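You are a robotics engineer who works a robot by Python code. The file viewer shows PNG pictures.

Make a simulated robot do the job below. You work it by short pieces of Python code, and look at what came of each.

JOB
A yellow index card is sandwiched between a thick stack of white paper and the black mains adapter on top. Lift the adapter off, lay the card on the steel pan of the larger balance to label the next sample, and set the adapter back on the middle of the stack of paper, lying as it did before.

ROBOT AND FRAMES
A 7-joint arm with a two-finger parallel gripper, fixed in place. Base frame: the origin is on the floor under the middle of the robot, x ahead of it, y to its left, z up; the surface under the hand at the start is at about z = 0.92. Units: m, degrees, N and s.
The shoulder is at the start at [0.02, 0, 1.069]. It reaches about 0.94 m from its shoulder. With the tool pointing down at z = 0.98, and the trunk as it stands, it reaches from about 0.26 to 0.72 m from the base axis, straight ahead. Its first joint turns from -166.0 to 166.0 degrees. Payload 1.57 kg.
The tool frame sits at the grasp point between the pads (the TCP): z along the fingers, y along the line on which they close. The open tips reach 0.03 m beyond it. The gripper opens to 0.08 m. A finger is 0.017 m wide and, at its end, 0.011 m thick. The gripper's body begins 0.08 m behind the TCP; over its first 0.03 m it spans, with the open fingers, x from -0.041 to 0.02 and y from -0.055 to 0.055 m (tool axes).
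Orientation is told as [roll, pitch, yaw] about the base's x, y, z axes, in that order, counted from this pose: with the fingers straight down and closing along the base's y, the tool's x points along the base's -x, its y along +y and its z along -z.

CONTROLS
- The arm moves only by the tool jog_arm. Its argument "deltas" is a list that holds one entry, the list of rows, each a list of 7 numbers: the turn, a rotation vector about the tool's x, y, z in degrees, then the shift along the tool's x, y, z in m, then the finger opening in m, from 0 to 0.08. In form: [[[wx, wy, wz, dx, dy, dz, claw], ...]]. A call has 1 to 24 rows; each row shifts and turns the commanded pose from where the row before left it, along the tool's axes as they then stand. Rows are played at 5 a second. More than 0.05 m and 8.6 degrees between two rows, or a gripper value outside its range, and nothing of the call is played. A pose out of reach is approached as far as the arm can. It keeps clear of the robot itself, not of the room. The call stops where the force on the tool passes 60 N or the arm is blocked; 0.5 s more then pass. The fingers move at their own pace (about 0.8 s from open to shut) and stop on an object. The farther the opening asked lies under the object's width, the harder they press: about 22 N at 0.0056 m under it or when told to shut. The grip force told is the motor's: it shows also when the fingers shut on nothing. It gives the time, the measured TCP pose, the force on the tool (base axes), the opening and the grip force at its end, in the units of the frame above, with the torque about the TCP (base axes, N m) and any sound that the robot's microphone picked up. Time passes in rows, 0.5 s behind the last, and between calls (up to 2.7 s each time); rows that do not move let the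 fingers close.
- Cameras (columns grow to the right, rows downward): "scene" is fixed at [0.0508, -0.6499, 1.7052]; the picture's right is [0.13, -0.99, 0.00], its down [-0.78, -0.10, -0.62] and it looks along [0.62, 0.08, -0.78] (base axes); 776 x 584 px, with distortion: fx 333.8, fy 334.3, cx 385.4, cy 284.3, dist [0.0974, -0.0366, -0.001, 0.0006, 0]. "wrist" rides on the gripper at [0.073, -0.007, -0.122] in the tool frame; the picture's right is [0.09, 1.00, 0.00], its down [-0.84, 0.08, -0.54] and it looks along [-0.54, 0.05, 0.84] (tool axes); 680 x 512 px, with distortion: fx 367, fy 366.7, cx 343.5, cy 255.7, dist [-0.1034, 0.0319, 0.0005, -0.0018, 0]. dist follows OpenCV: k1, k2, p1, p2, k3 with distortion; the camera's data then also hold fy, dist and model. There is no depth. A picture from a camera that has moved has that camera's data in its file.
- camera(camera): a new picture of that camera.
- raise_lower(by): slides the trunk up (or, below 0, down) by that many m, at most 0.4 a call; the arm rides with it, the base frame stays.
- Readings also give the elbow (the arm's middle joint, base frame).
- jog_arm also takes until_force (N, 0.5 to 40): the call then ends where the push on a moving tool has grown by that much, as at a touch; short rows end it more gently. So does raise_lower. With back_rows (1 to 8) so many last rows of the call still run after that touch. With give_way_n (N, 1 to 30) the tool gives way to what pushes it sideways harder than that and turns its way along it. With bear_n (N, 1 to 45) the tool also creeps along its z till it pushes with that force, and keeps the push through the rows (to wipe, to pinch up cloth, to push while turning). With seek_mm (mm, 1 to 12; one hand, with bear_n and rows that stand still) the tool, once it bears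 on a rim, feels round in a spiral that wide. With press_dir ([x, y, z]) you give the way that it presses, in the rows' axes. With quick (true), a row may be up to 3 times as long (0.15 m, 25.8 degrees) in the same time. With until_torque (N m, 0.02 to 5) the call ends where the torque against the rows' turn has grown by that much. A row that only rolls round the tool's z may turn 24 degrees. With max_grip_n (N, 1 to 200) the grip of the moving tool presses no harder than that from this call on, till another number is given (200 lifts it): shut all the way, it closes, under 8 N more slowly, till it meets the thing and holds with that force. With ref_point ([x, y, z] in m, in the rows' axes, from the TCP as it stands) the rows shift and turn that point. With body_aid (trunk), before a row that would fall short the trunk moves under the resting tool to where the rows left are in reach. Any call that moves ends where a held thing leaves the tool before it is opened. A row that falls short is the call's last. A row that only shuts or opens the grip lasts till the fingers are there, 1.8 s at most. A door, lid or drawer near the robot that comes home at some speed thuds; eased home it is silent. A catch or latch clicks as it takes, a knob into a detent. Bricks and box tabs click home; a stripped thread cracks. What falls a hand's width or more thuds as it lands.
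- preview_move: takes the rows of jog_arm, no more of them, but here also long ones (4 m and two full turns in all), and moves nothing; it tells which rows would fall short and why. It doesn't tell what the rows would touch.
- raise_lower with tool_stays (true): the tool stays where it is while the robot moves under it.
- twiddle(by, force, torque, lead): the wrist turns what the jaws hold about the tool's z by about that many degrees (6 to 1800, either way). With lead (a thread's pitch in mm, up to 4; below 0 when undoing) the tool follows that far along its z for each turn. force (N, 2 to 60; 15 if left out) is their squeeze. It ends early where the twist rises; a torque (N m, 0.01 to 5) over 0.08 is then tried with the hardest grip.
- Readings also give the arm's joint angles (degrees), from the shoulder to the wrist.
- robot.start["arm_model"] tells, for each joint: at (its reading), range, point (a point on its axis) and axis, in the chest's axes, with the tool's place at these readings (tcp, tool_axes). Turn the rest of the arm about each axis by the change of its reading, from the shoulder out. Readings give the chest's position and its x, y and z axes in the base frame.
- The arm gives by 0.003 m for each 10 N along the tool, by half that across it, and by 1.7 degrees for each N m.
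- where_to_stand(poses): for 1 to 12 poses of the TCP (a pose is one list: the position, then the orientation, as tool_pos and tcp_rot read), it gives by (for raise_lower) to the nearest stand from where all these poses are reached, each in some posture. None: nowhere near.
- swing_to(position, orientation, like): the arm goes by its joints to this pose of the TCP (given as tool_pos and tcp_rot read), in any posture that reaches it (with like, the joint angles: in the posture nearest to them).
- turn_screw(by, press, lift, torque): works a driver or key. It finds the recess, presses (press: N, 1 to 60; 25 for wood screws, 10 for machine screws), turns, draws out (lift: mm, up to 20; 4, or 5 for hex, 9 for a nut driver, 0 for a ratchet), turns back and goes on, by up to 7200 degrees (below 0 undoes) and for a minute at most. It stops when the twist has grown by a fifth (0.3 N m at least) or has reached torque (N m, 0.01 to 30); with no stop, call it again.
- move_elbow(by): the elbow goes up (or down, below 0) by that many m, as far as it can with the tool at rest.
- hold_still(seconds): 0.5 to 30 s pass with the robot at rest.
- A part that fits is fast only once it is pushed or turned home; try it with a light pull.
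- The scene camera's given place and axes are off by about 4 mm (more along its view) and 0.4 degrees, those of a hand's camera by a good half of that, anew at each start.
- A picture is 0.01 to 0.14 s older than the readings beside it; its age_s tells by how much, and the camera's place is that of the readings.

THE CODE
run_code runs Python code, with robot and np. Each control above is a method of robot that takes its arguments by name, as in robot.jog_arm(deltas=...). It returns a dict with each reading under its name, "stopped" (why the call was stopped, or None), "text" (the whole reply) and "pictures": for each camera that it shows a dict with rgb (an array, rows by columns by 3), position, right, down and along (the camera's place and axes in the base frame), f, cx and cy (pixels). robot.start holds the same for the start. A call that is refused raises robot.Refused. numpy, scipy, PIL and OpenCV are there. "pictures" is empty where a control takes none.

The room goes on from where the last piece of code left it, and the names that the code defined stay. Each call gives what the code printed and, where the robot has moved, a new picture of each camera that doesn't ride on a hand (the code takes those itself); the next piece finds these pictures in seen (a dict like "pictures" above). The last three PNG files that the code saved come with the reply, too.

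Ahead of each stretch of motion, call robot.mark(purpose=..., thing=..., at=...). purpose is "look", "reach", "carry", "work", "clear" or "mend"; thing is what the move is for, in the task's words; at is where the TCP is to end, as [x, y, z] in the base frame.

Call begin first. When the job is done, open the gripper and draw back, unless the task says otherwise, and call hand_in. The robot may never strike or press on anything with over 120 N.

Request:
begin()

```text
The code runs in /workdir/runs/start0.
t: 0.0
tool_pos: [0.3275, -0.3605, 1.2009]
tcp_rot: [0.1, 0.0, 0.0]
ft_force: [-0.6, 0.5, 1.2]
moment: [0.02, 0.02, -0.02]
width: 0.0799
grasp_force: 0.2
joint angles: [45.5, 14.0, -5.2, 79.4, 1.3, 86.6, -50.6]
elbow: [0.1048, -0.0911, 1.4097]
trunk travel left (down, up): [-0.084, 0.031]
chest position: [0.0001, 0.0009, 1.0686]
chest axes: [[1.0, 0.0, 0.0], [0.0, 1.0, 0.0], [0.0, 0.0, 1.0]]
at 0 s; pictures: scene
```

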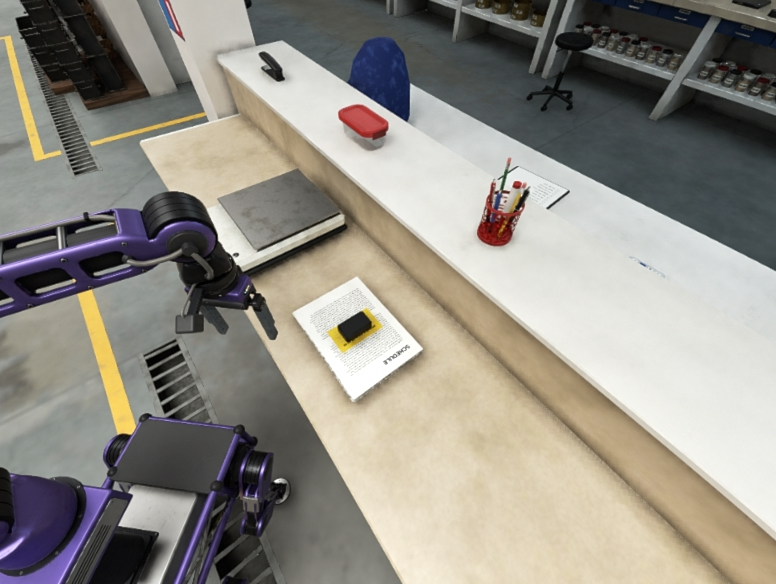

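```python
import cv2
from PIL import Image
print(robot.start.keys())
print(robot.start['arm_model'])
s=robot.camera(camera='scene'); w=robot.camera(camera='wrist')
S=s['pictures']['scene']; W=w['pictures']['wrist']
print({k:v for k,v in S.items() if k!='rgb'})
print({k:v for k,v in W.items() if k!='rgb'})
Image.fromarray(W['rgb']).save('w0.png')
def crop(P,box,k,name):
    im=Image.fromarray(P['rgb']).crop(box); im=im.resize((im.width*k,im.height*k),Image.BICUBIC); im.save(name)
crop(S,(280,260,440,420),6,'c1.png')
crop(S,(170,140,370,300),5,'c2.png')
```

```text
dict_keys(['stopped', 'text', 't', 'tool_pos', 'tcp_rot', 'ft_force', 'moment', 'width', 'grasp_force', 'joint angles', 'elbow', 'trunk travel left (down, up)', 'chest position', 'chest axes', 'pictures', 'arm_model'])
{'at': [45.51, 14.01, -5.21, 79.41, 1.26, 86.64, -50.64], 'range': [[-164.0, 164.0], [-84.0, 118.0], [-147.0, 147.0], [2.0, 147.0], [-164.0, 164.0], [-115.0, 115.0], [-172.0, 172.0]], 'point': [[0.02, 0.0, -0.15], [0.02, 0.0, 0.0], [0.0383, -0.0187, 0.1048], [0.1031, -0.0893, 0.3406], [0.176, -0.1768, 0.37], [0.3267, -0.3605, 0.356], [0.3267, -0.3605, 0.286]], 'axis': [[0.0, 0.0, -1.0], [0.7134, 0.7008, 0.0], [0.1696, -0.1727, 0.9703], [0.7721, 0.6351, -0.022], [0.6331, -0.7718, -0.0586], [0.7731, 0.6342, 0.0], [0.0, 0.0, -1.0]], 'slides': [False, False, False, False, False, False, False], 'tcp': [0.3267, -0.3605, 0.131], 'tool_axes': [[-1.0, 0.0, 0.0], [0.0, 1.0, 0.0], [0.0, 0.0, -1.0]]}
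{'position': array([ 0.0508, -0.6499,  1.7052]), 'right': array([ 0.1329, -0.9911,  0.    ]), 'down': array([-0.7771, -0.1042, -0.6207]), 'along': array([ 0.6152,  0.0825, -0.784 ]), 'f': 333.8, 'cx': 385.4, 'cy': 284.3, 'fy': 334.3, 'dist': array([ 0.0974, -0.0366, -0.001 ,  0.0006,  0.    ]), 'model': 'radial', 'age_s': 0.126}
{'position': array([ 0.2562, -0.3662,  1.3217]), 'right': array([-9.230e-02,  9.957e-01, -7.000e-04]), 'down': array([0.8361, 0.0779, 0.543 ]), 'along': array([ 0.5407,  0.0495, -0.8398]), 'f': 367.0, 'cx': 343.5, 'cy': 255.7, 'fy': 366.7, 'dist': array([-0.1034,  0.0319,  0.0005, -0.0018,  0.    ]), 'model': 'radial', 'age_s': 0.105}
at 0 s; pictures: w0.png, c1.png, c2.png
```

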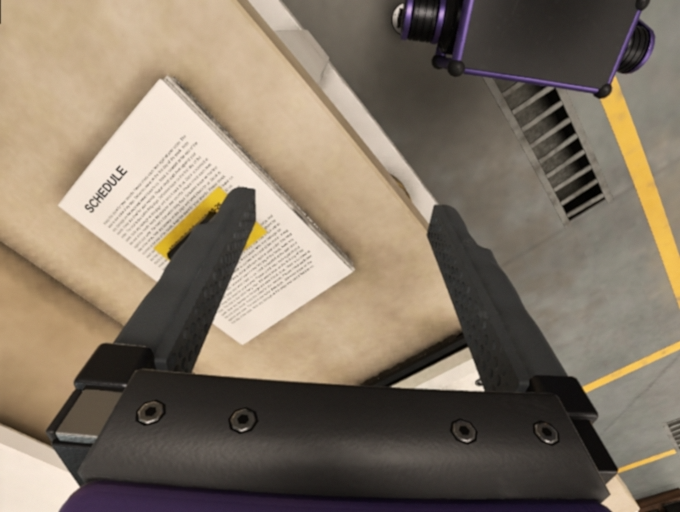

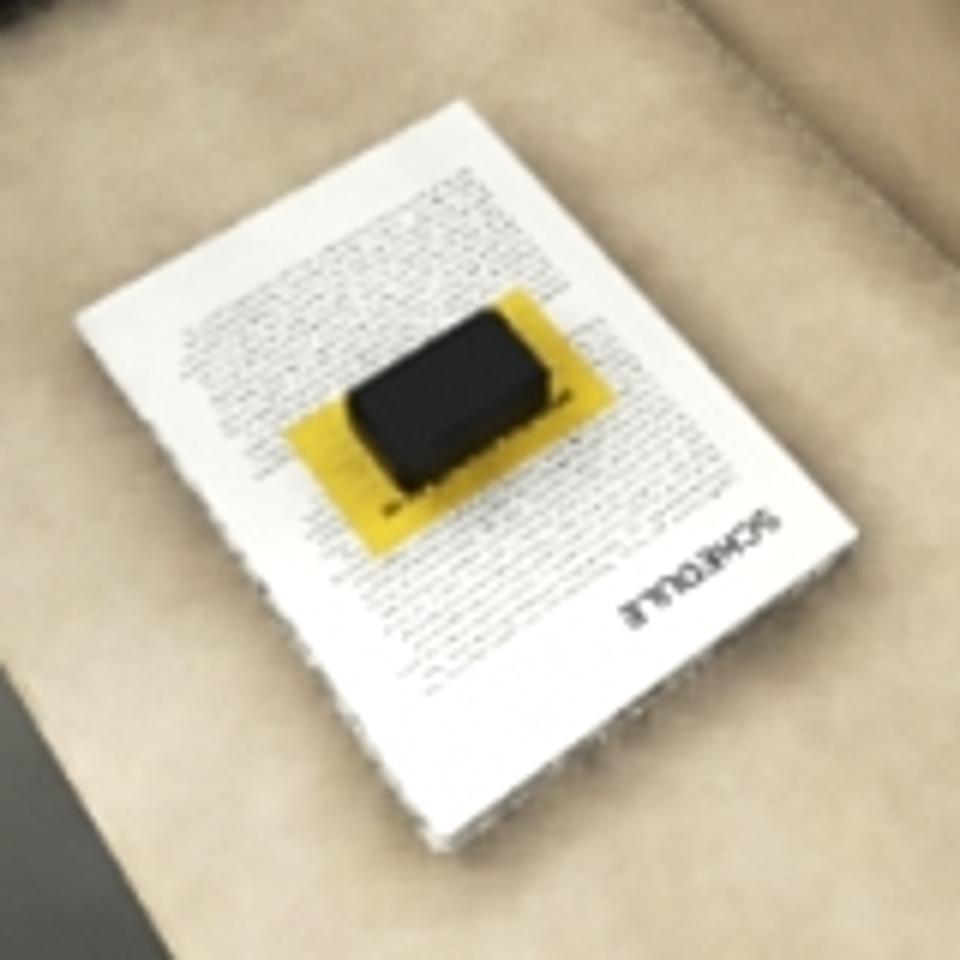

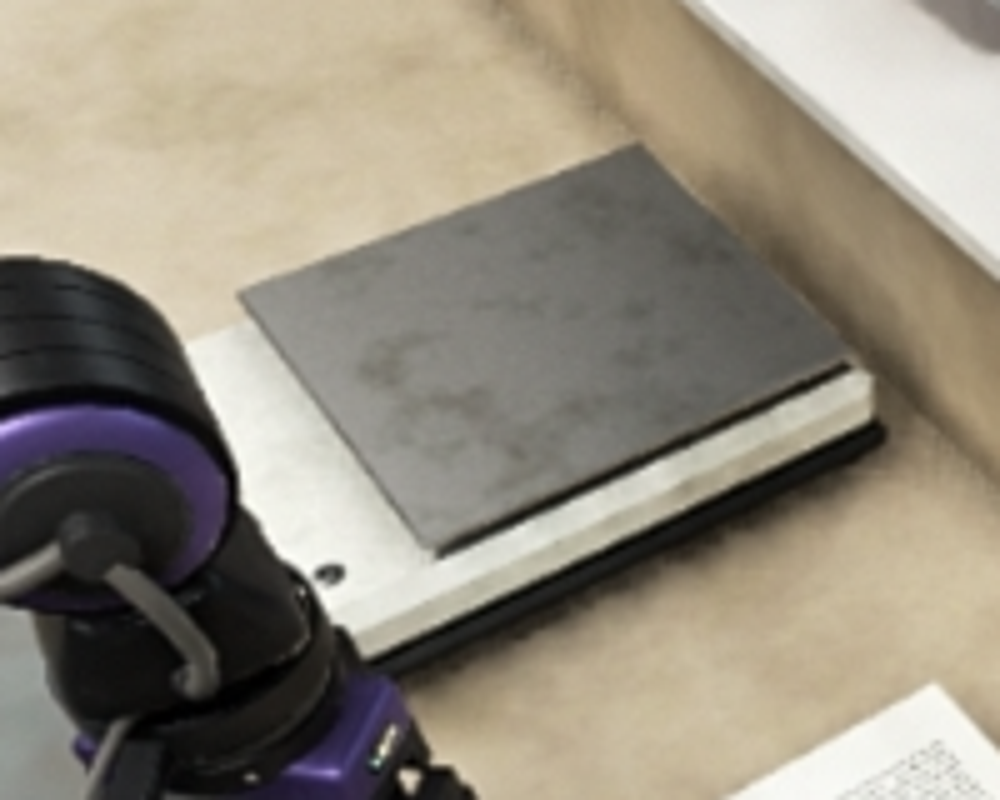

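```python
def ray(P,uv):
    K=np.array([[P['f'],0,P['cx']],[0,P['fy'],P['cy']],[0,0,1]])
    p=cv2.undistortPointsIter(np.array([[uv]],float),K,np.array(P['dist'],float),None,None,(3,50,1e-9))[0,0]
    d=p[0]*np.array(P['right'])+p[1]*np.array(P['down'])+np.array(P['along'])
    return np.array(P['position']),d/np.linalg.norm(d)
def atz(P,uv,z):
    o,d=ray(P,uv); return o+d*(z-o[2])/d[2]
def tri(*obs):
    A=np.zeros((3,3));b=np.zeros(3);R=[]
    for P,uv in obs:
        o,d=ray(P,uv);M=np.eye(3)-np.outer(d,d);A+=M;b+=M@o;R.append((o,M))
    x=np.linalg.solve(A,b)
    return x,[float(np.linalg.norm(M@(x-o))) for o,M in R]
def proj(P,X):
    X=np.atleast_2d(X)-np.array(P['position'])
    c=np.stack([X@P['right'],X@P['down'],X@P['along']],1)
    K=np.array([[P['f'],0,P['cx']],[0,P['fy'],P['cy']],[0,0,1]])
    return cv2.projectPoints(c,np.zeros(3),np.zeros(3),K,np.array(P['dist'],float))[0][:,0]
np.set_printoptions(precision=4,suppress=True)
c1=lambda x,y:(280+(x+.5)/6-.5,260+(y+.5)/6-.5)
c2=lambda x,y:(170+(x+.5)/5-.5,140+(y+.5)/5-.5)
for a,b in [(c1(75,318),(353,269)),(c1(461,98),(242,344)),(c1(860,530),(58,205)),(c1(443,838),(163,77))]:
    print(tri((S,a),(W,b)))
crop(W,(40,60,380,360),3,'c1.png')
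crop(W,(140,170,290,290),7,'c2.png')
crop(S,(100,0,500,330),3,'c3.png')
```

```text
(array([ 0.5218, -0.3297,  0.9381]), [0.00032829464639051384, 0.00032829464639055607])
(array([ 0.6712, -0.4795,  0.9404]), [0.00020522092764204157, 0.00020522092764195461])
(array([ 0.4617, -0.6908,  0.9387]), [0.00039332834416790297, 0.00039332834416804164])
(array([ 0.3126, -0.5405,  0.9339]), [0.00025839943970719625, 0.000258399439706992])
at 0 s; pictures: c1.png, c2.png, c3.png
```

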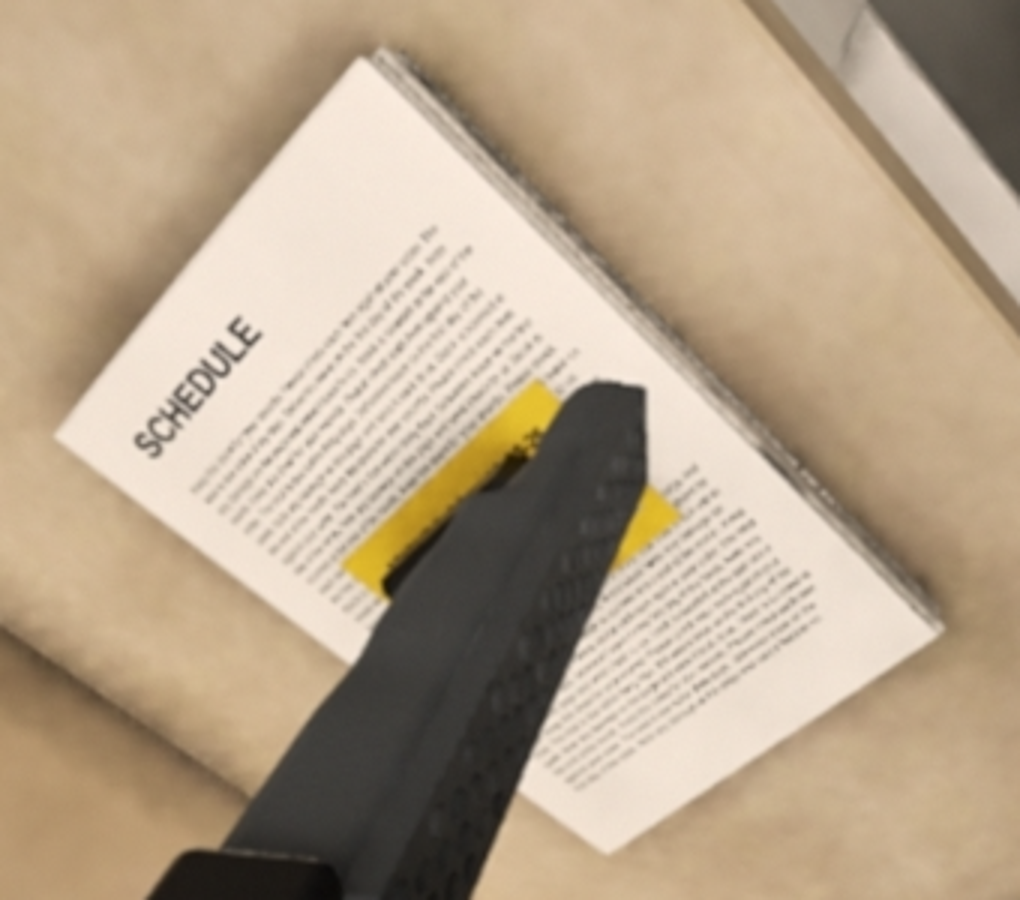

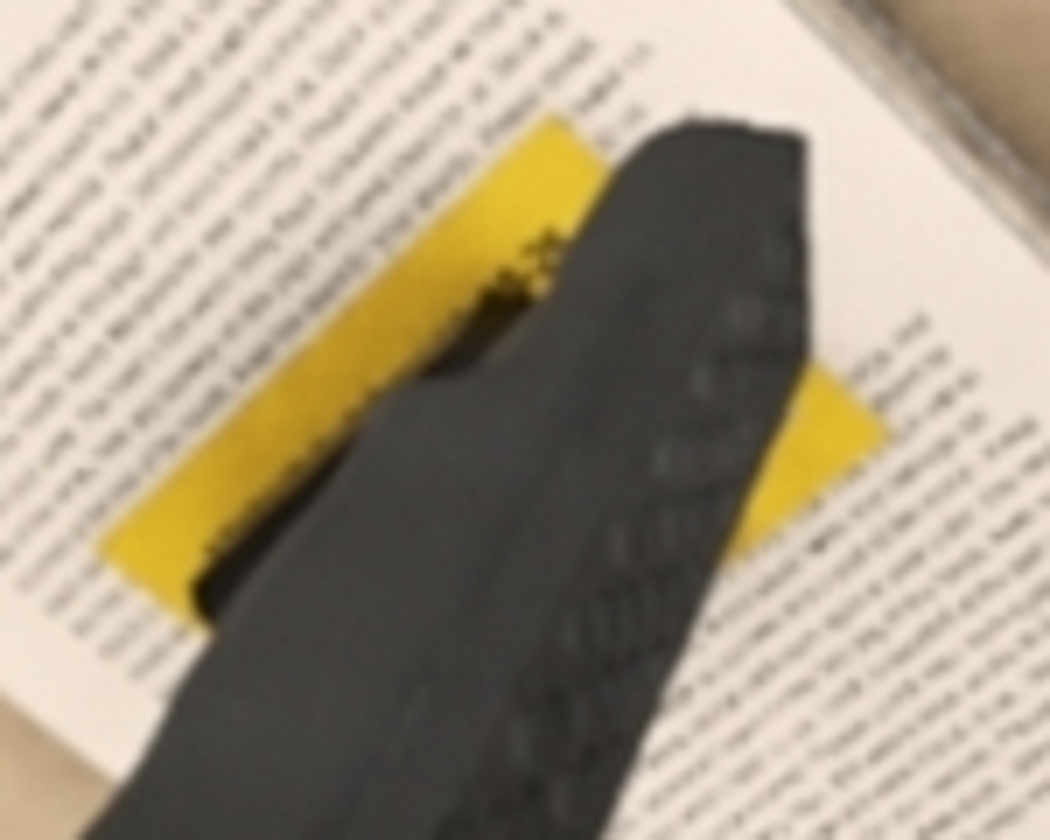

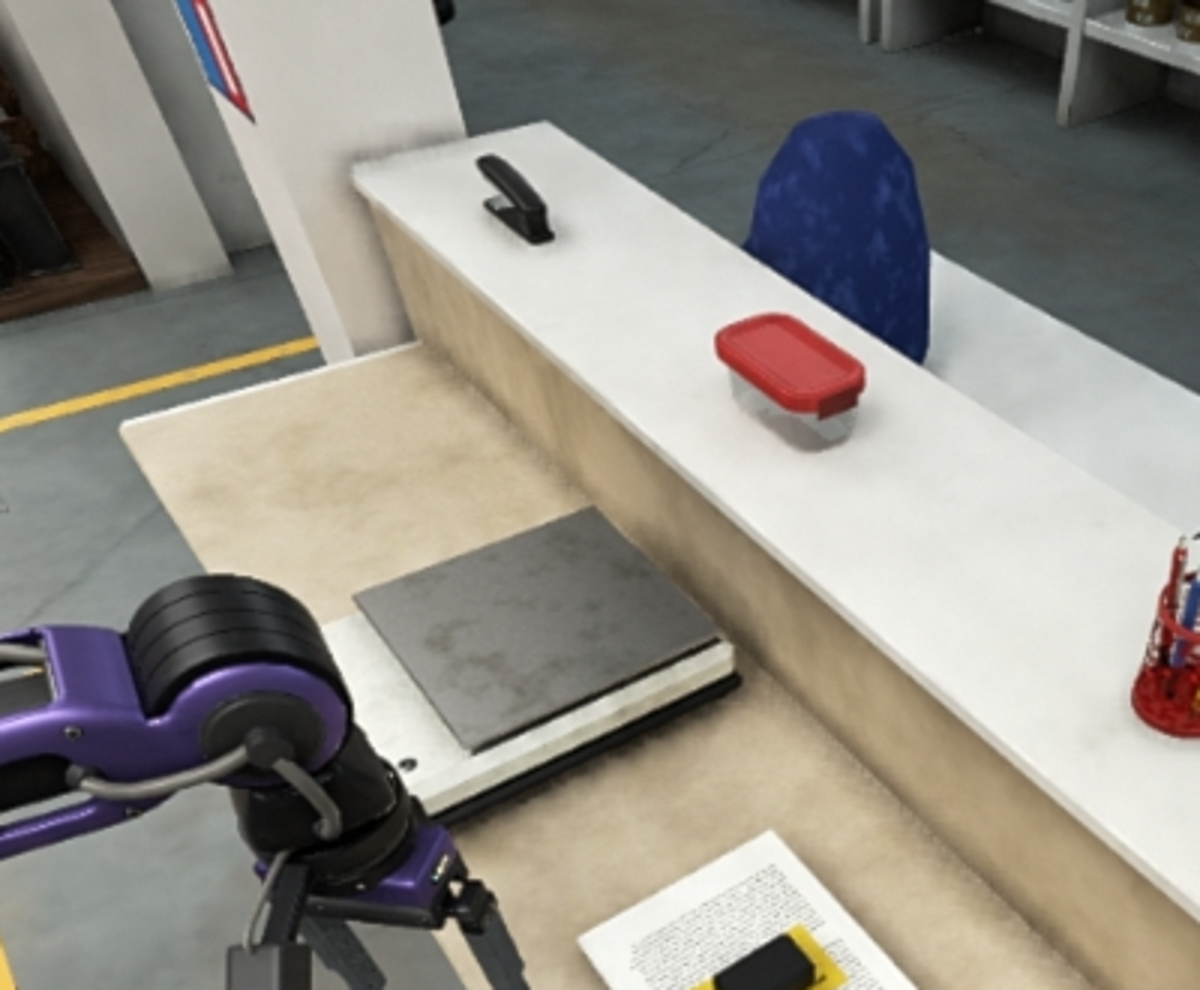

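```python
w2=lambda x,y:(140+(x+.5)/7-.5,170+(y+.5)/7-.5)
for a,b in [(c1(376,559),w2(553,113)),(c1(282,432),w2(893,435)),(c1(617,400),w2(93,550))]:
    print(tri((S,a),(W,b)))
U=np.array([1,-1,0])/2**.5; V=np.array([1,1,0])/2**.5; Z=np.array([0,0,1.])
uv=lambda p:np.array([p@U,p@V,p[2]])
xyz=lambda u,v,z:U*u+V*v+Z*z
print('stack'); 
for a in [c1(75,318),c1(461,98),c1(860,530),c1(443,838)]: print(uv(atz(S,a,.938)))
print('card')
for a in [c1(376,559),c1(282,432),c1(519,284),c1(617,400)]: print(uv(atz(S,a,.938)))
for a in [w2(553,113),w2(893,435),w2(93,550)]: print(uv(atz(W,a,.938)))
print('adapter top')
for a in [c1(348,390),c1(492,303),c1(545,372),c1(398,465)]: print(uv(atz(S,a,.966)))
print('adapter bottom')
for a in [c1(408,497),c1(553,402)]: print(uv(atz(S,a,.938)))
print('edge')
for a in [c1(0,660),c1(175,958),(402,583),(141,145)]: print(uv(atz(S,a,.92)))
for a in [(238,0),(425,238)]: print(uv(atz(W,a,.92)))
print('back')
for a in [c1(690,10),c1(958,265),(240,114),(700,555)]: print(uv(atz(S,a,.92)))
for a in [(0,240),(120,325)]: print(uv(atz(W,a,.92)))
print('pan')
for z in (.97,.99):
  for a in [c2(238,293),c2(638,142),c2(851,362),c2(438,552)]: print(uv(atz(S,a,z)))
print('bal bottom')
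for a in [c2(886,440),c2(400,678)]: print(uv(atz(S,a,.92)))
```

```text
(array([ 0.4215, -0.4911,  0.9395]), [0.0007781640785020045, 0.0007781640785017782])
(array([ 0.4754, -0.4375,  0.94  ]), [0.000887419752618018, 0.0008874197526180985])
(array([ 0.5092, -0.5805,  0.943 ]), [0.0012969345918347477, 0.0012969345918346193])
stack
[0.602  0.1355 0.938 ]
[0.8146 0.1371 0.938 ]
[ 0.8149 -0.1621  0.938 ]
[ 0.6029 -0.1624  0.938 ]
card
[ 0.645  -0.0491  0.938 ]
[0.6453 0.0272 0.938 ]
[0.7728 0.0281 0.938 ]
[ 0.7714 -0.0491  0.938 ]
[ 0.6468 -0.0487  0.938 ]
[0.6473 0.0281 0.938 ]
[ 0.7762 -0.0491  0.938 ]
adapter top
[0.6728 0.0113 0.966 ]
[0.7473 0.0105 0.966 ]
[ 0.745  -0.0328  0.966 ]
[ 0.6699 -0.0323  0.966 ]
adapter bottom
[ 0.6714 -0.033   0.938 ]
[ 0.7482 -0.0327  0.938 ]
edge
[0.5024 0.0158 0.92  ]
[ 0.5019 -0.1317  0.92  ]
[ 0.5007 -0.4631  0.92  ]
[0.5099 1.2785 0.92  ]
[ 0.5001 -0.1593  0.92  ]
[0.5093 0.1674 0.92  ]
back
[0.9524 0.1268 0.92  ]
[ 0.9521 -0.0793  0.92  ]
[0.9481 1.3075 0.92  ]
[ 0.9435 -0.7475  0.92  ]
[ 0.9484 -0.1954  0.92  ]
[ 0.9542 -0.0007  0.92  ]
pan
[0.6189 0.6851 0.97  ]
[0.9233 0.6874 0.97  ]
[0.9147 0.3782 0.97  ]
[0.6215 0.3778 0.97  ]
[0.6156 0.655  0.99  ]
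[0.9117 0.6572 0.99  ]
[0.9033 0.3564 0.99  ]
[0.618 0.356 0.99 ]
bal bottom
[0.918  0.3492 0.92  ]
[0.5676 0.3472 0.92  ]
at 0 s; pictures: none, as the robot has not moved
```

```python
from scipy.spatial.transform import Rotation as Rot, Slerp
R0=np.diag([-1.,1,-1])
def rpy2R(r): return Rot.from_euler('xyz',r,degrees=True).as_matrix()@R0
def R2rpy(R): return Rot.from_matrix(R@R0.T).as_euler('xyz',degrees=True)
p0=np.array(robot.start['tool_pos']);Rs=rpy2R(robot.start['tcp_rot'])
def tool_hit(P,px,p,R,ax,val):
    o,d=ray(P,px);o=R.T@(o-p);d=R.T@d
    return o+d*(val-o[ax])/d[ax]
crop(W,(400,180,640,480),4,'c1.png')
crop(W,(40,170,280,470),4,'c2.png')
crop(S,(160,240,300,360),7,'c3.png')
print('inner')
for px in [(254,189),(255,220),(240,265),(192,370),(165,365),(243,189)]: print(px,tool_hit(W,px,p0,Rs,1,-.04))
print('outer')
for px in [(232,190),(216,215),(195,225),(165,275),(140,305),(115,343)]: print(px,tool_hit(W,px,p0,Rs,0,.0085),tool_hit(W,px,p0,Rs,0,.004))
def Rdown(tilt=0,yaw=0):
    # fingers down, closing along V; tilt>0 leans the fingertips outward (+U)
    t=np.radians(tilt); z=-Z*np.cos(t)+U*np.sin(t); y=V; R=np.stack([np.cross(y,z),y,z],1)
    return Rot.from_euler('z',yaw,degrees=True).as_matrix()@R
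def Rside(th,yaw=0,sg=1):
    t=np.radians(th); z=U*np.cos(t)-Z*np.sin(t); y=sg*(Z*np.cos(t)+U*np.sin(t)); R=np.stack([np.cross(y,z),y,z],1)
    return Rot.from_euler('z',yaw,degrees=True).as_matrix()@R
def pose(p,R): return [float(a) for a in list(p)+list(R2rpy(R))]
for nm,ps in dict(ad=[pose(xyz(.709,-.011,.972),Rdown())],adup=[pose(xyz(.709,-.011,1.03),Rdown())],adup2=[pose(xyz(.709,-.011,1.06),Rdown())],
   side=[pose(xyz(.56,-.011,.945),Rside(10)),pose(xyz(.51,-.011,.945),Rside(10))],side2=[pose(xyz(.56,-.011,.945),Rside(10,0,-1))],
   pan=[pose(xyz(.68,.5,1.02),Rside(25,0))],pan2=[pose(xyz(.70,.48,1.02),Rside(40,30))],pan3=[pose(xyz(.6,.5,1.0),Rside(10,0))]).items():
    print(nm,robot.where_to_stand(poses=ps)['text'])
```

```text
inner
(254, 189) [ 0.0043 -0.04    0.0326]
(255, 220) [-0.0112 -0.04    0.0323]
(240, 265) [-0.016  -0.04    0.0016]
(192, 370) [-0.0128 -0.04   -0.0548]
(165, 365) [ 0.003  -0.04   -0.0664]
(243, 189) [ 0.0124 -0.04    0.0132]
outer
(232, 190) [ 0.0085 -0.0464  0.0202] [ 0.004  -0.0494  0.0304]
(216, 215) [ 0.0085 -0.0462 -0.0028] [ 0.004  -0.0491  0.0056]
(195, 225) [ 0.0085 -0.051  -0.0113] [ 0.004  -0.0543 -0.0034]
(165, 275) [ 0.0085 -0.0495 -0.0403] [ 0.004  -0.0526 -0.0345]
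(140, 305) [ 0.0085 -0.0506 -0.0532] [ 0.004  -0.0538 -0.0484]
(115, 343) [ 0.0085 -0.0504 -0.0661] [ 0.004  -0.0536 -0.0622]
ad by: None
adup by: None
adup2 by: None
side by: 0.0
side2 by: 0.0
pan by: 0.0
pan2 by: 0.0
pan3 by: 0.0
at 0 s; pictures: scene, c1.png, c2.png, c3.png
```

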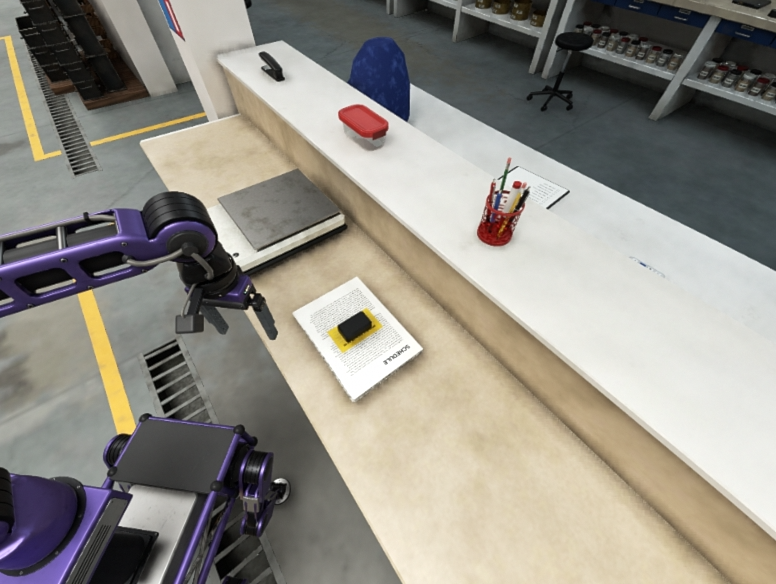

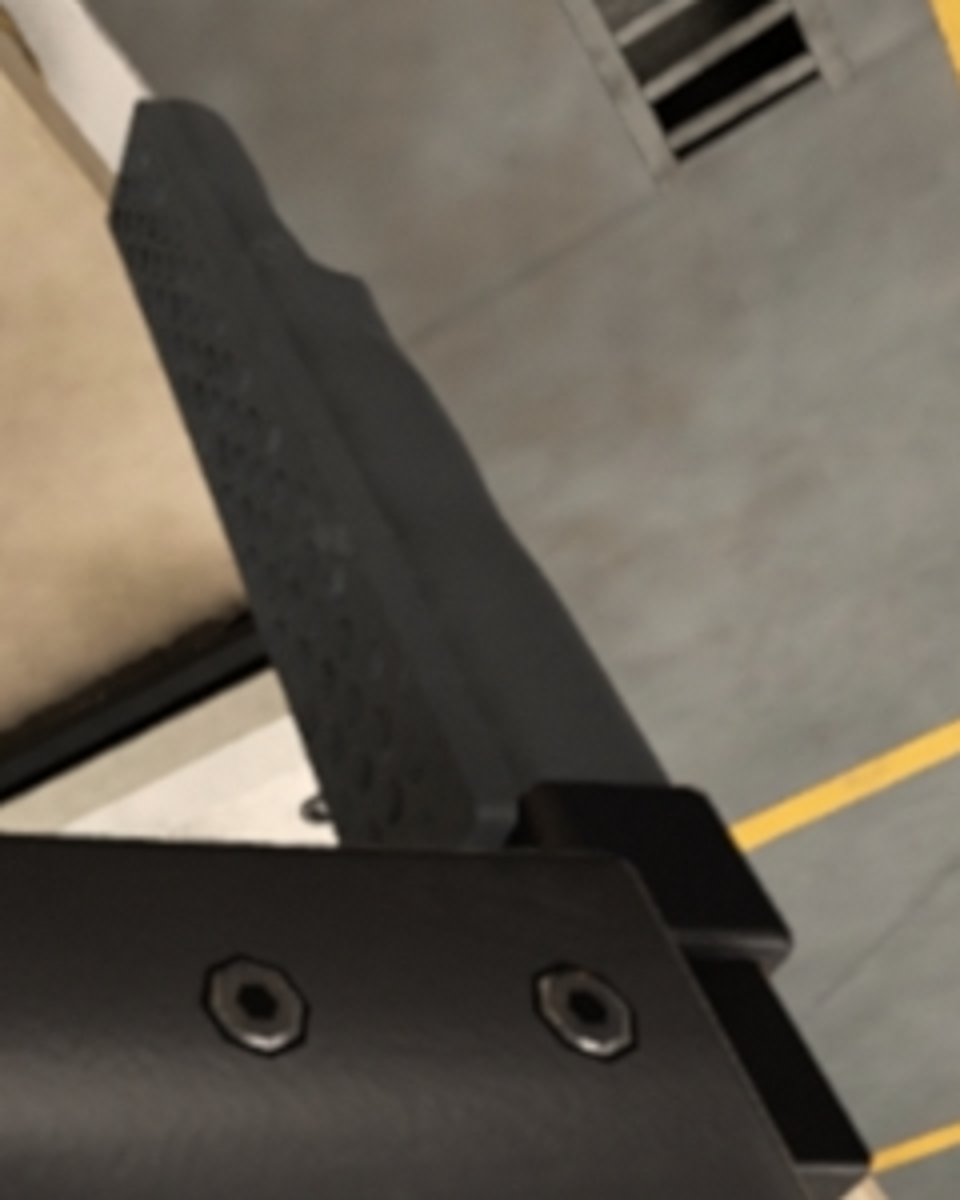

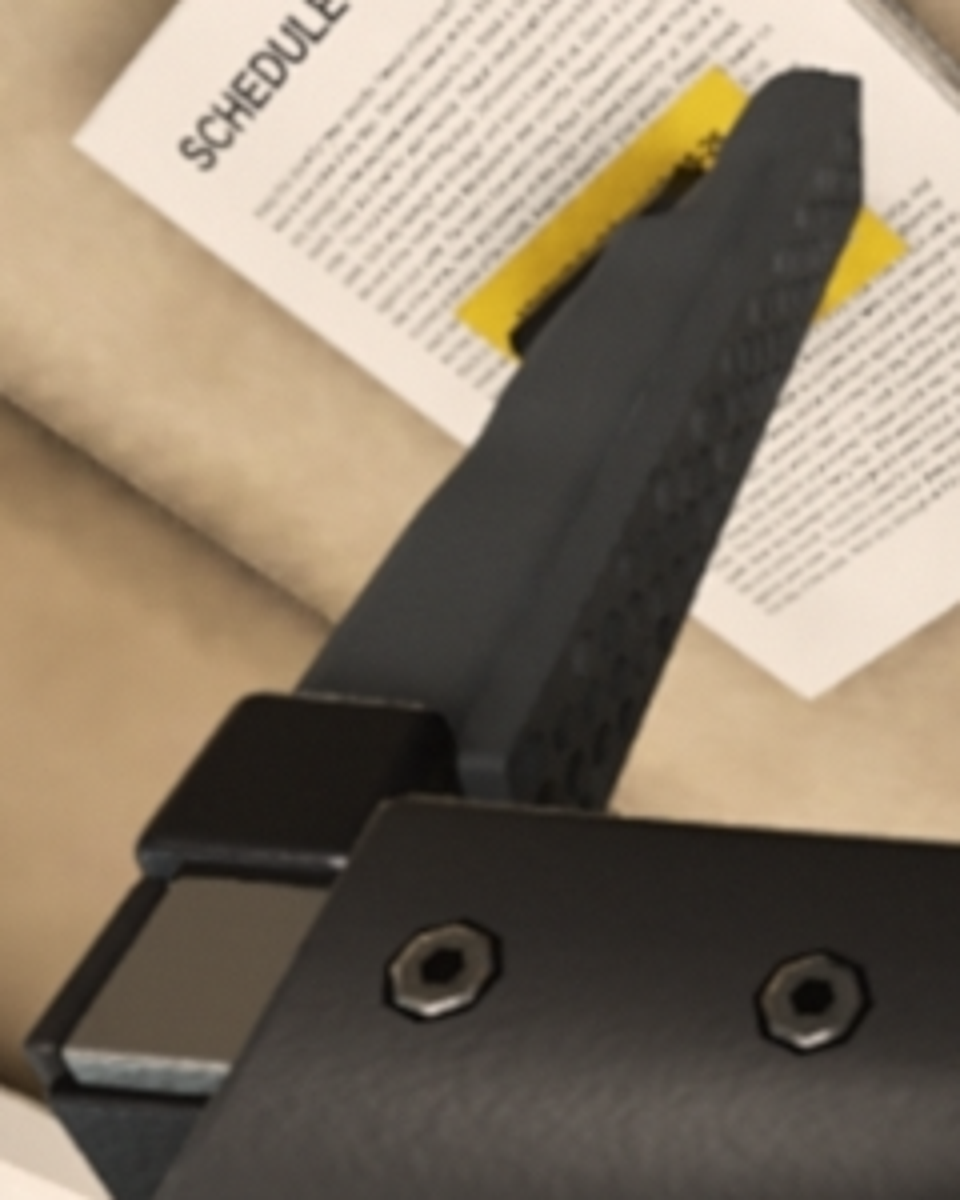

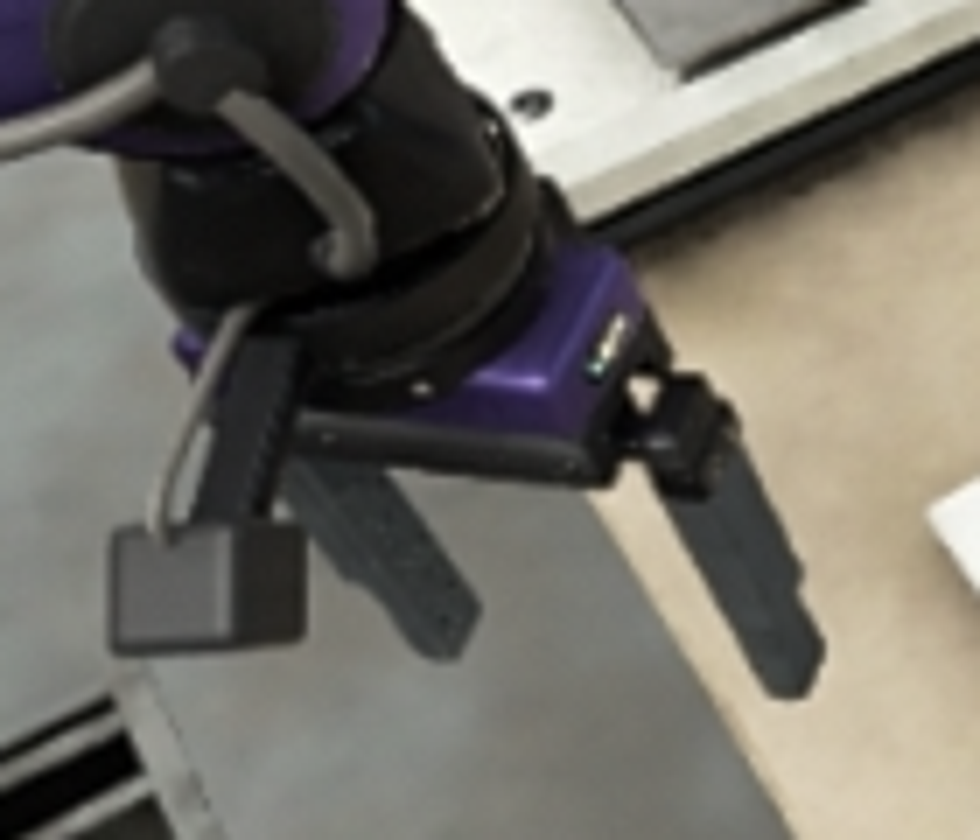

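```python
cmd=dict(p=p0.copy(),R=Rs.copy(),w=0.08)
def mkrows(poses,start=None):
    st=start or cmd; p,R=st['p'],st['R']; rows=[]
    for q,Q,w_ in poses:
        rows.append([float(a) for a in list(Rot.from_matrix(R.T@Q).as_rotvec(degrees=True))+list(R.T@(q-p))+[w_]])
        p,R=q,Q
    return rows
for t in (0,8,12,15,20,25):
    print(t,[robot.where_to_stand(poses=[pose(xyz(.705,-.011,z),Rdown(t))])['text'] for z in (.972,1.03,1.06)])
    print(robot.preview_move(deltas=[mkrows([(xyz(.68,-.011,1.06),Rdown(t),.08),(xyz(.705,-.011,1.02),Rdown(t),.08),(xyz(.705,-.011,.972),Rdown(t),.08)])])['text'])
```

```text
0 ['by: None', 'by: None', 'by: None']
every row is in reach
8 ['by: 0.0', 'by: None', 'by: None']
every row is in reach
12 ['by: 0.0', 'by: 0.0', 'by: None']
every row is in reach
15 ['by: 0.0', 'by: 0.0', 'by: 0.0']
every row is in reach
20 ['by: 0.0', 'by: 0.0', 'by: 0.0']
every row is in reach
25 ['by: 0.0', 'by: 0.0', 'by: 0.0']
every row is in reach
at 0 s; pictures: scene
```

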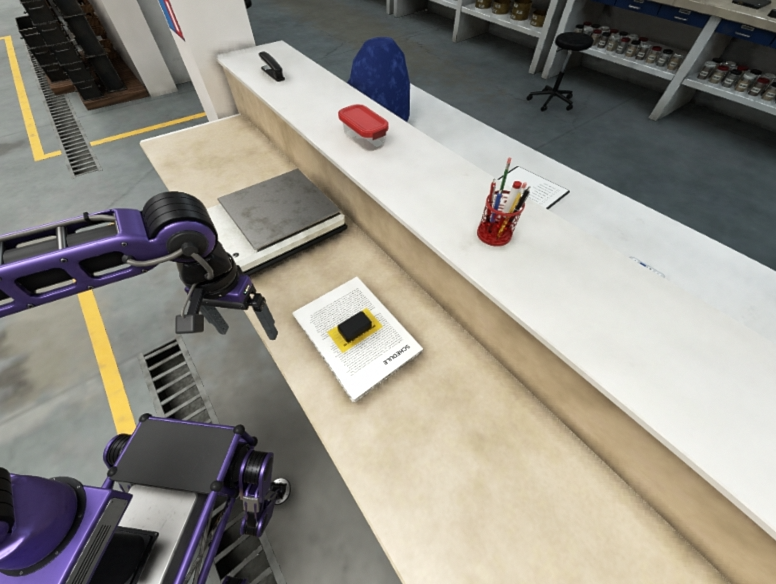

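```python
def line(p,R=None,w=None,n=None,start=None,v=0.04,a=7.5,via=None):
    st=start or cmd; R=st['R'] if R is None else R; w=st['w'] if w is None else w
    p=np.array(p,float)
    ctrl=[st['p']]+([np.array(x) for x in via] if via else [])+[p]
    def bez(t):
        c=list(ctrl)
        while len(c)>1: c=[(1-t)*c[i]+t*c[i+1] for i in range(len(c)-1)]
        return c[0]
    T=np.linspace(0,1,201);B=np.array([bez(t) for t in T]);L=np.r_[0,np.cumsum(np.linalg.norm(np.diff(B,axis=0),axis=1))]
    ang=np.degrees(Rot.from_matrix(st['R'].T@R).magnitude())
    if n is None: n=max(2,int(np.ceil(1.35*max(L[-1]/v,ang/a))))
    tt=(np.arange(n)+.5)/n; vel=np.minimum(1,np.minimum(tt,1-tt)/.25); s=np.cumsum(vel)/vel.sum(); s[-1]=1
    sl=Slerp([0,1],Rot.from_matrix([st['R'],R]))
    return [(bez(np.interp(x*L[-1],L,T)) if L[-1]>1e-9 else p,sl(min(1,x)).as_matrix(),st['w']+(w-st['w'])*x) for x in s]
def last(ps): return dict(p=ps[-1][0],R=ps[-1][1],w=ps[-1][2])
def show(r):
    print('t',r['t'],'uvz',uv(np.array(r['tool_pos'])),'rot',r['tcp_rot'],'F(uvz)',uv(np.array(r['ft_force'])),'M',r['moment'],'w',r['width'],'g',r['grasp_force'],'stop',r['stopped'])
    print('  q',r['joint angles'],'chest',r['chest position'],{k:v for k,v in r.items() if k not in robot.start})
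def play(ps,**kw):
    global r
    rows=mkrows(ps)
    for x in rows: x[6]=min(.08,max(0.,x[6]))
    r=robot.jog_arm(deltas=[rows],**kw)
    if r['stopped'] or 'bear_n' in kw:
        cmd.update(p=np.array(r['tool_pos']),R=rpy2R(r['tcp_rot']),w=ps[-1][2]); print(r['text'])
    else: cmd.update(last(ps))
    show(r); return r
def snap(name='w.png',k=1):
    P=robot.camera(camera='wrist')['pictures']['wrist']; crop(P,(0,0,680,512),k,name); return P
Rg=Rdown(12)
pg=xyz(.7045,-.011,.975)
pre=pg-Rg[:,2]*0.065
robot.mark(purpose='reach',thing='black mains adapter',at=pg.tolist())
play(line(pre,Rg,.07,via=[pre-Rg[:,2]*.07]))
W1=snap('w.png',2); r1=r
```

```text
t 2.4 uvz [ 0.6901 -0.012   1.04  ] rot [0.0, -12.1, -45.2] F(uvz) [ 0.4243 -0.8485  0.6   ] M [0.0, -0.02, -0.02] w 0.0693 g 0.0 stop None
  q [41.7, 45.4, -11.5, 57.3, 9.9, 66.0, -6.9] chest [0.0001, 0.0009, 1.0686] {"joints allow a turn about the tool's z of": [190.0, -180.0]}
at 2 s; pictures: scene, w.png
```

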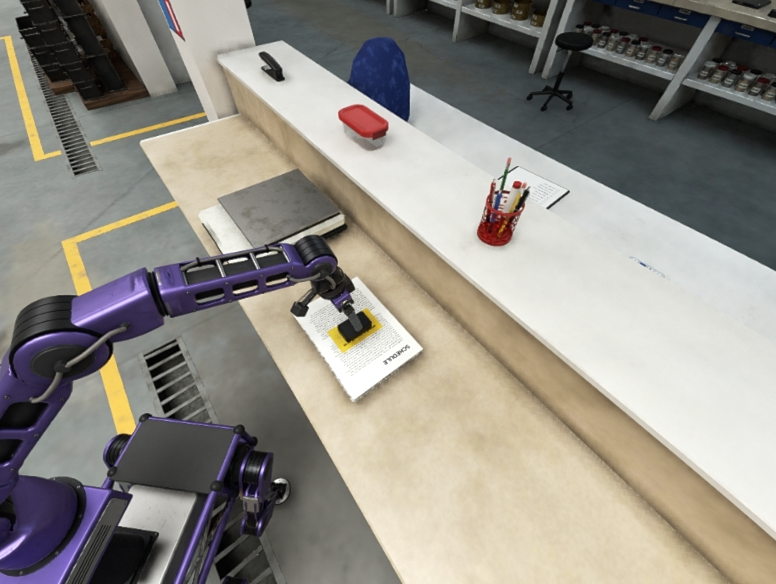

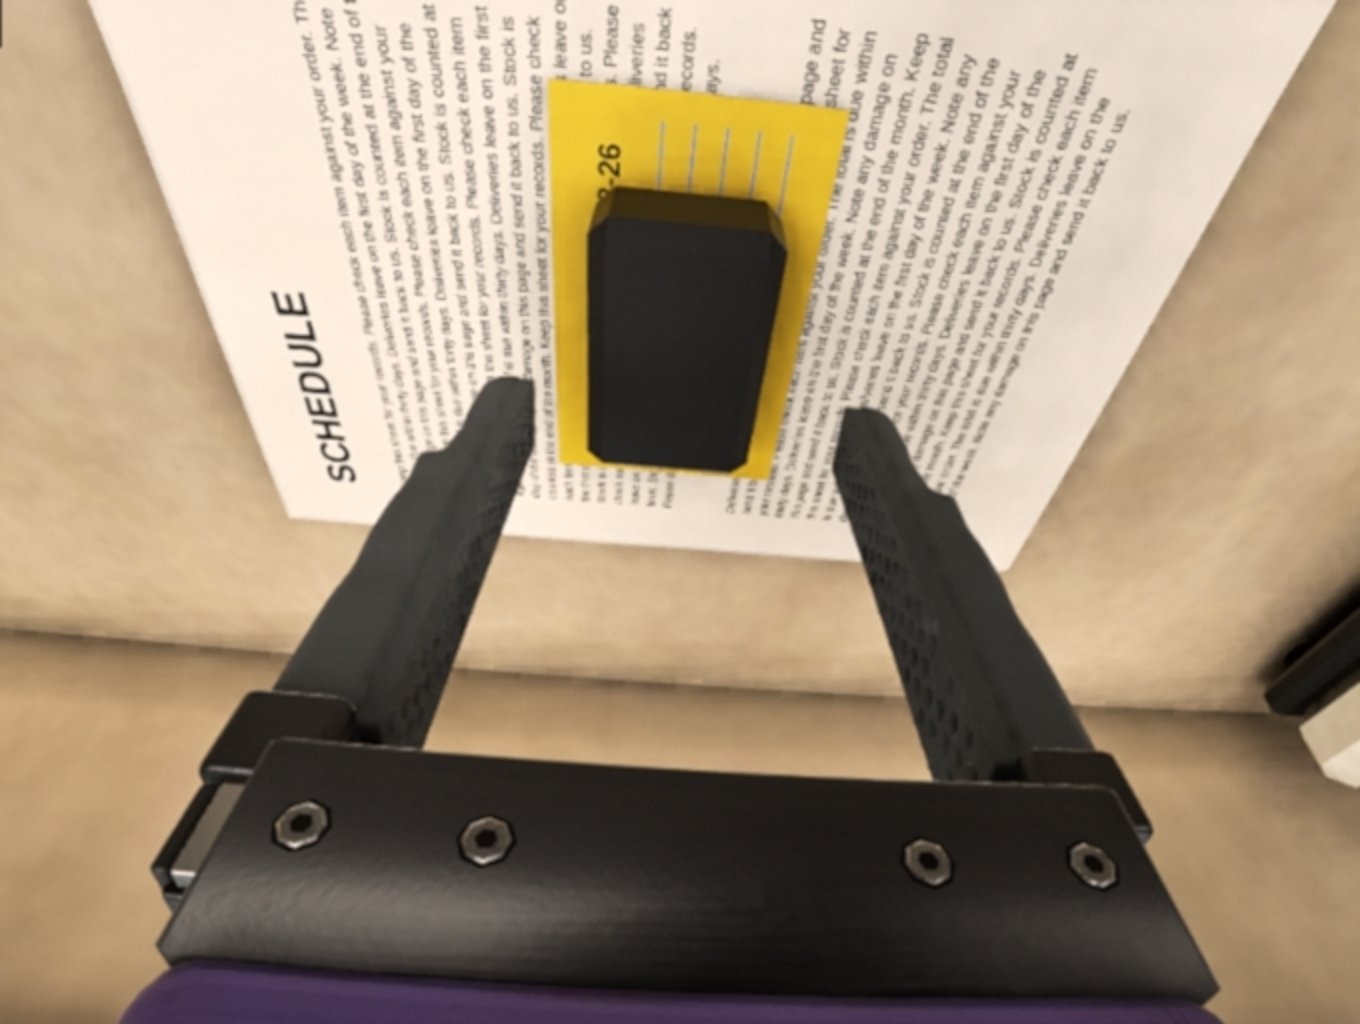

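```python
h=lambda x,y:((x+.5)/2-.5,(y+.5)/2-.5)
w3=lambda x,y:(40+(x+.5)/3-.5,60+(y+.5)/3-.5)
for a,b,c in [(h(548,78),w2(553,113),c1(376,559)),(h(850,111),w2(893,435),c1(282,432)),(h(560,462),w2(93,550),c1(617,400)),(h(289,517),w3(54,436),c1(860,530)),(h(1010,571),w3(607,856),c1(461,98))]:
    x,e=tri((W1,a),(W,b)); y,f=tri((W1,a),(S,c)); print(uv(x),np.round(e,4),uv(y),np.round(f,4))
for z in (.936,.938,.94,.942):
    C=np.array([uv(atz(W1,h(*a),z)) for a in [(548,78),(850,111),(768,479),(560,462),(289,517),(1010,571)]]);print(z,C[:,:2].ravel(),[round(np.linalg.norm(C[i]-C[j]),4) for i,j in [(0,1),(1,2),(2,3),(3,0),(4,5)]])
print('adapter')
for a in [(610,187),(769,202)]: print(uv(atz(W1,h(*a),.939)))
for z in (.962,.967):
  print(np.array([uv(atz(W1,h(*a),z)) for a in [(606,217),(768,232),(731,471),(605,462),(588,238),(785,252),(747,462),(588,450)]]))
```

```text
[ 0.6437 -0.0498  0.9451] [0.0009 0.0009] [ 0.6446 -0.051   0.9421] [0.0004 0.0004]
[0.6457 0.0266 0.9412] [0.0006 0.0006] [0.6455 0.0261 0.9401] [0.0006 0.0006]
[ 0.7653 -0.05    0.9509] [0.0003 0.0003] [ 0.7699 -0.0516  0.9448] [0.0011 0.0011]
[ 0.8085 -0.1603  0.9467] [0.0005 0.0005] [ 0.8133 -0.1635  0.9426] [0.0003 0.0003]
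[0.8107 0.1342 0.9457] [0.0004 0.0004] [0.8122 0.1339 0.9442] [0.0011 0.0011]
0.936 [ 0.6466 -0.0521  0.6471  0.0271  0.7794  0.0265  0.779  -0.0526  0.8209
 -0.1683  0.8219  0.1416] [np.float64(0.0792), np.float64(0.1323), np.float64(0.0791), np.float64(0.1324), np.float64(0.3099)]
0.938 [ 0.6461 -0.0517  0.6466  0.0267  0.7777  0.026   0.7772 -0.0523  0.8187
 -0.1668  0.8197  0.14  ] [np.float64(0.0784), np.float64(0.131), np.float64(0.0783), np.float64(0.1311), np.float64(0.3069)]
0.94 [ 0.6456 -0.0514  0.6461  0.0262  0.7759  0.0256  0.7754 -0.0519  0.8165
 -0.1654  0.8175  0.1385] [np.float64(0.0776), np.float64(0.1298), np.float64(0.0775), np.float64(0.1299), np.float64(0.3039)]
0.942 [ 0.6451 -0.051   0.6456  0.0258  0.7741  0.0252  0.7736 -0.0516  0.8143
 -0.1639  0.8153  0.137 ] [np.float64(0.0769), np.float64(0.1285), np.float64(0.0768), np.float64(0.1286), np.float64(0.3009)]
adapter
[ 0.6728 -0.0352  0.939 ]
[0.6727 0.0093 0.939 ]
[[ 0.6717 -0.034   0.962 ]
 [ 0.6717  0.0073  0.962 ]
 [ 0.754   0.0083  0.962 ]
 [ 0.7543 -0.0333  0.962 ]
 [ 0.6777 -0.0386  0.962 ]
 [ 0.6766  0.0126  0.962 ]
 [ 0.7495  0.013   0.962 ]
 [ 0.7497 -0.0389  0.962 ]]
[[ 0.6695 -0.0336  0.967 ]
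 [ 0.6695  0.0066  0.967 ]
 [ 0.7496  0.0076  0.967 ]
 [ 0.7499 -0.0329  0.967 ]
 [ 0.6754 -0.038   0.967 ]
 [ 0.6743  0.0118  0.967 ]
 [ 0.7452  0.0121  0.967 ]
 [ 0.7454 -0.0383  0.967 ]]
at 2 s; pictures: none, as the robot has not moved
```

```python
pg=xyz(.7040,-.0125,.980)
robot.mark(purpose='reach',thing='black mains adapter',at=pg.tolist())
ps=line(pg,Rg,.066,n=5)
ps+=[(pg,Rg,.040)]*2
play(ps,max_grip_n=18)
rg=r
W2=snap('w.png',2)
```

```text
t 4.7 uvz [ 0.7043 -0.0134  0.9801] rot [0.1, -12.1, -45.0] F(uvz) [ 0.1414 -0.1414 -0.7   ] M [0.01, -0.02, 0.0] w 0.0498 g 17.1 stop None
  q [42.1, 50.6, -10.9, 57.6, 10.5, 60.6, -7.4] chest [0.0001, 0.0009, 1.0686] {'mean force': [0.04, 0.15, 0.38], "joints allow a turn about the tool's z of": [200.0, -180.0]}
at 5 s; pictures: scene, w.png
```

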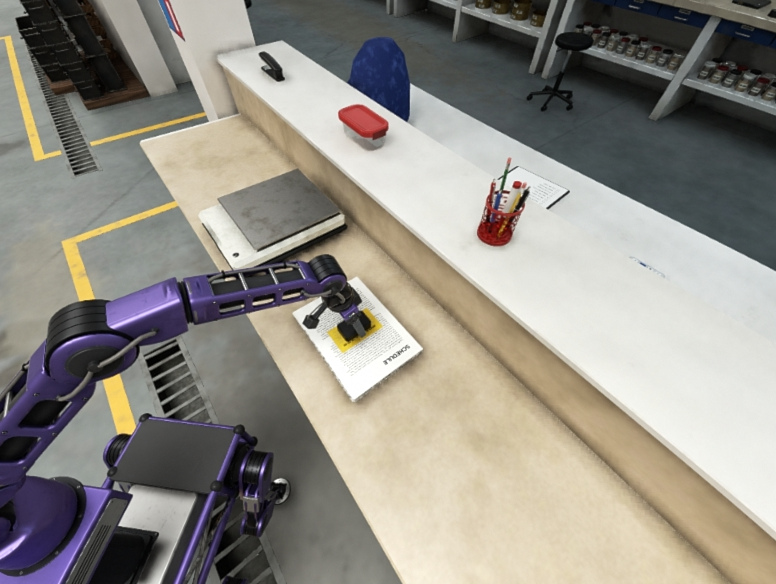

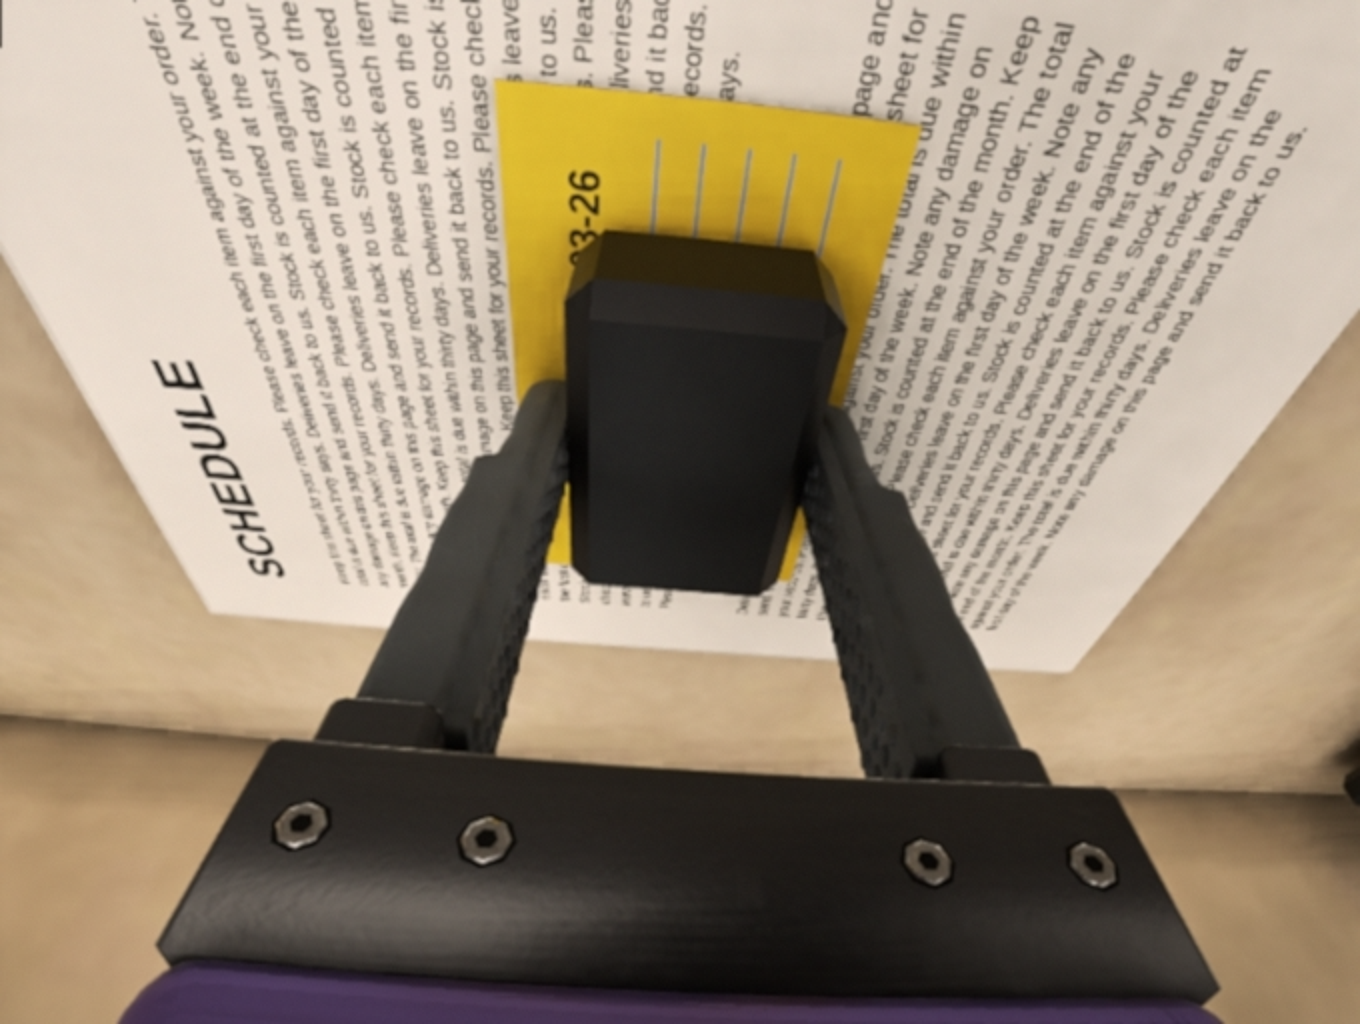

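```python
pa=xyz(.65,-.24,.956)
robot.mark(purpose='carry',thing='black mains adapter',at=pa.tolist())
play(line(pa+Z*.012,via=[pg+Z*.085,pa+Z*.11],n=13))
W3=snap('w.png',2)
play([(pa+Z*(.012-.002*i),Rg,.04) for i in range(1,11)],until_force=2.5)
ra=r
```

```text
t: 6.6
tool_pos: [0.3661, -0.5823, 1.0399]
tcp_rot: [0.2, -12.1, -45.0]
ft_force: [0.0, -0.7, -0.2]
moment: [0.0, 0.03, 0.0]
width: 0.0414
grasp_force: 0.1
joint angles: [55.4, 46.0, -10.5, 55.9, 12.1, 67.4, -20.5]
elbow: [0.1747, -0.2356, 1.293]
joints allow a turn about the tool's z of: [210.0, -170.0]
trunk travel left (down, up): [-0.084, 0.031]
chest position: [0.0002, 0.0009, 1.0686]
chest axes: [[1.0, 0.0, -0.0002], [0.0, 1.0, 0.0], [0.0002, 0.0, 1.0]]
stopped in row 8: the held thing left the tool; the commanded pose is now the measured one
t 6.6 uvz [ 0.6706 -0.1529  1.0399] rot [0.2, -12.1, -45.0] F(uvz) [ 0.495 -0.495 -0.2  ] M [0.0, 0.03, 0.0] w 0.0414 g 0.1 stop stopped in row 8: the held thing left the tool; the commanded pose is now the measured one
  q [55.4, 46.0, -10.5, 55.9, 12.1, 67.4, -20.5] chest [0.0002, 0.0009, 1.0686] {"joints allow a turn about the tool's z of": [210.0, -170.0], 'stopped in row 8': 'the held thing left the tool; the commanded pose is now the measured one'}
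Traceback (most recent call last):
  File "code9", line 5, in <module>
    play([(pa+Z*(.012-.002*i),Rg,.04) for i in range(1,11)],until_force=2.5)
    ~~~~^^^^^^^^^^^^^^^^^^^^^^^^^^^^^^^^^^^^^^^^^^^^^^^^^^^^^^^^^^^^^^^^^^^^
  File "code6", line 23, in play
    r=robot.jog_arm(deltas=[rows],**kw)
Refused: row 1 steps farther than a row can; nothing moved
at 7 s; pictures: scene, w.png
```

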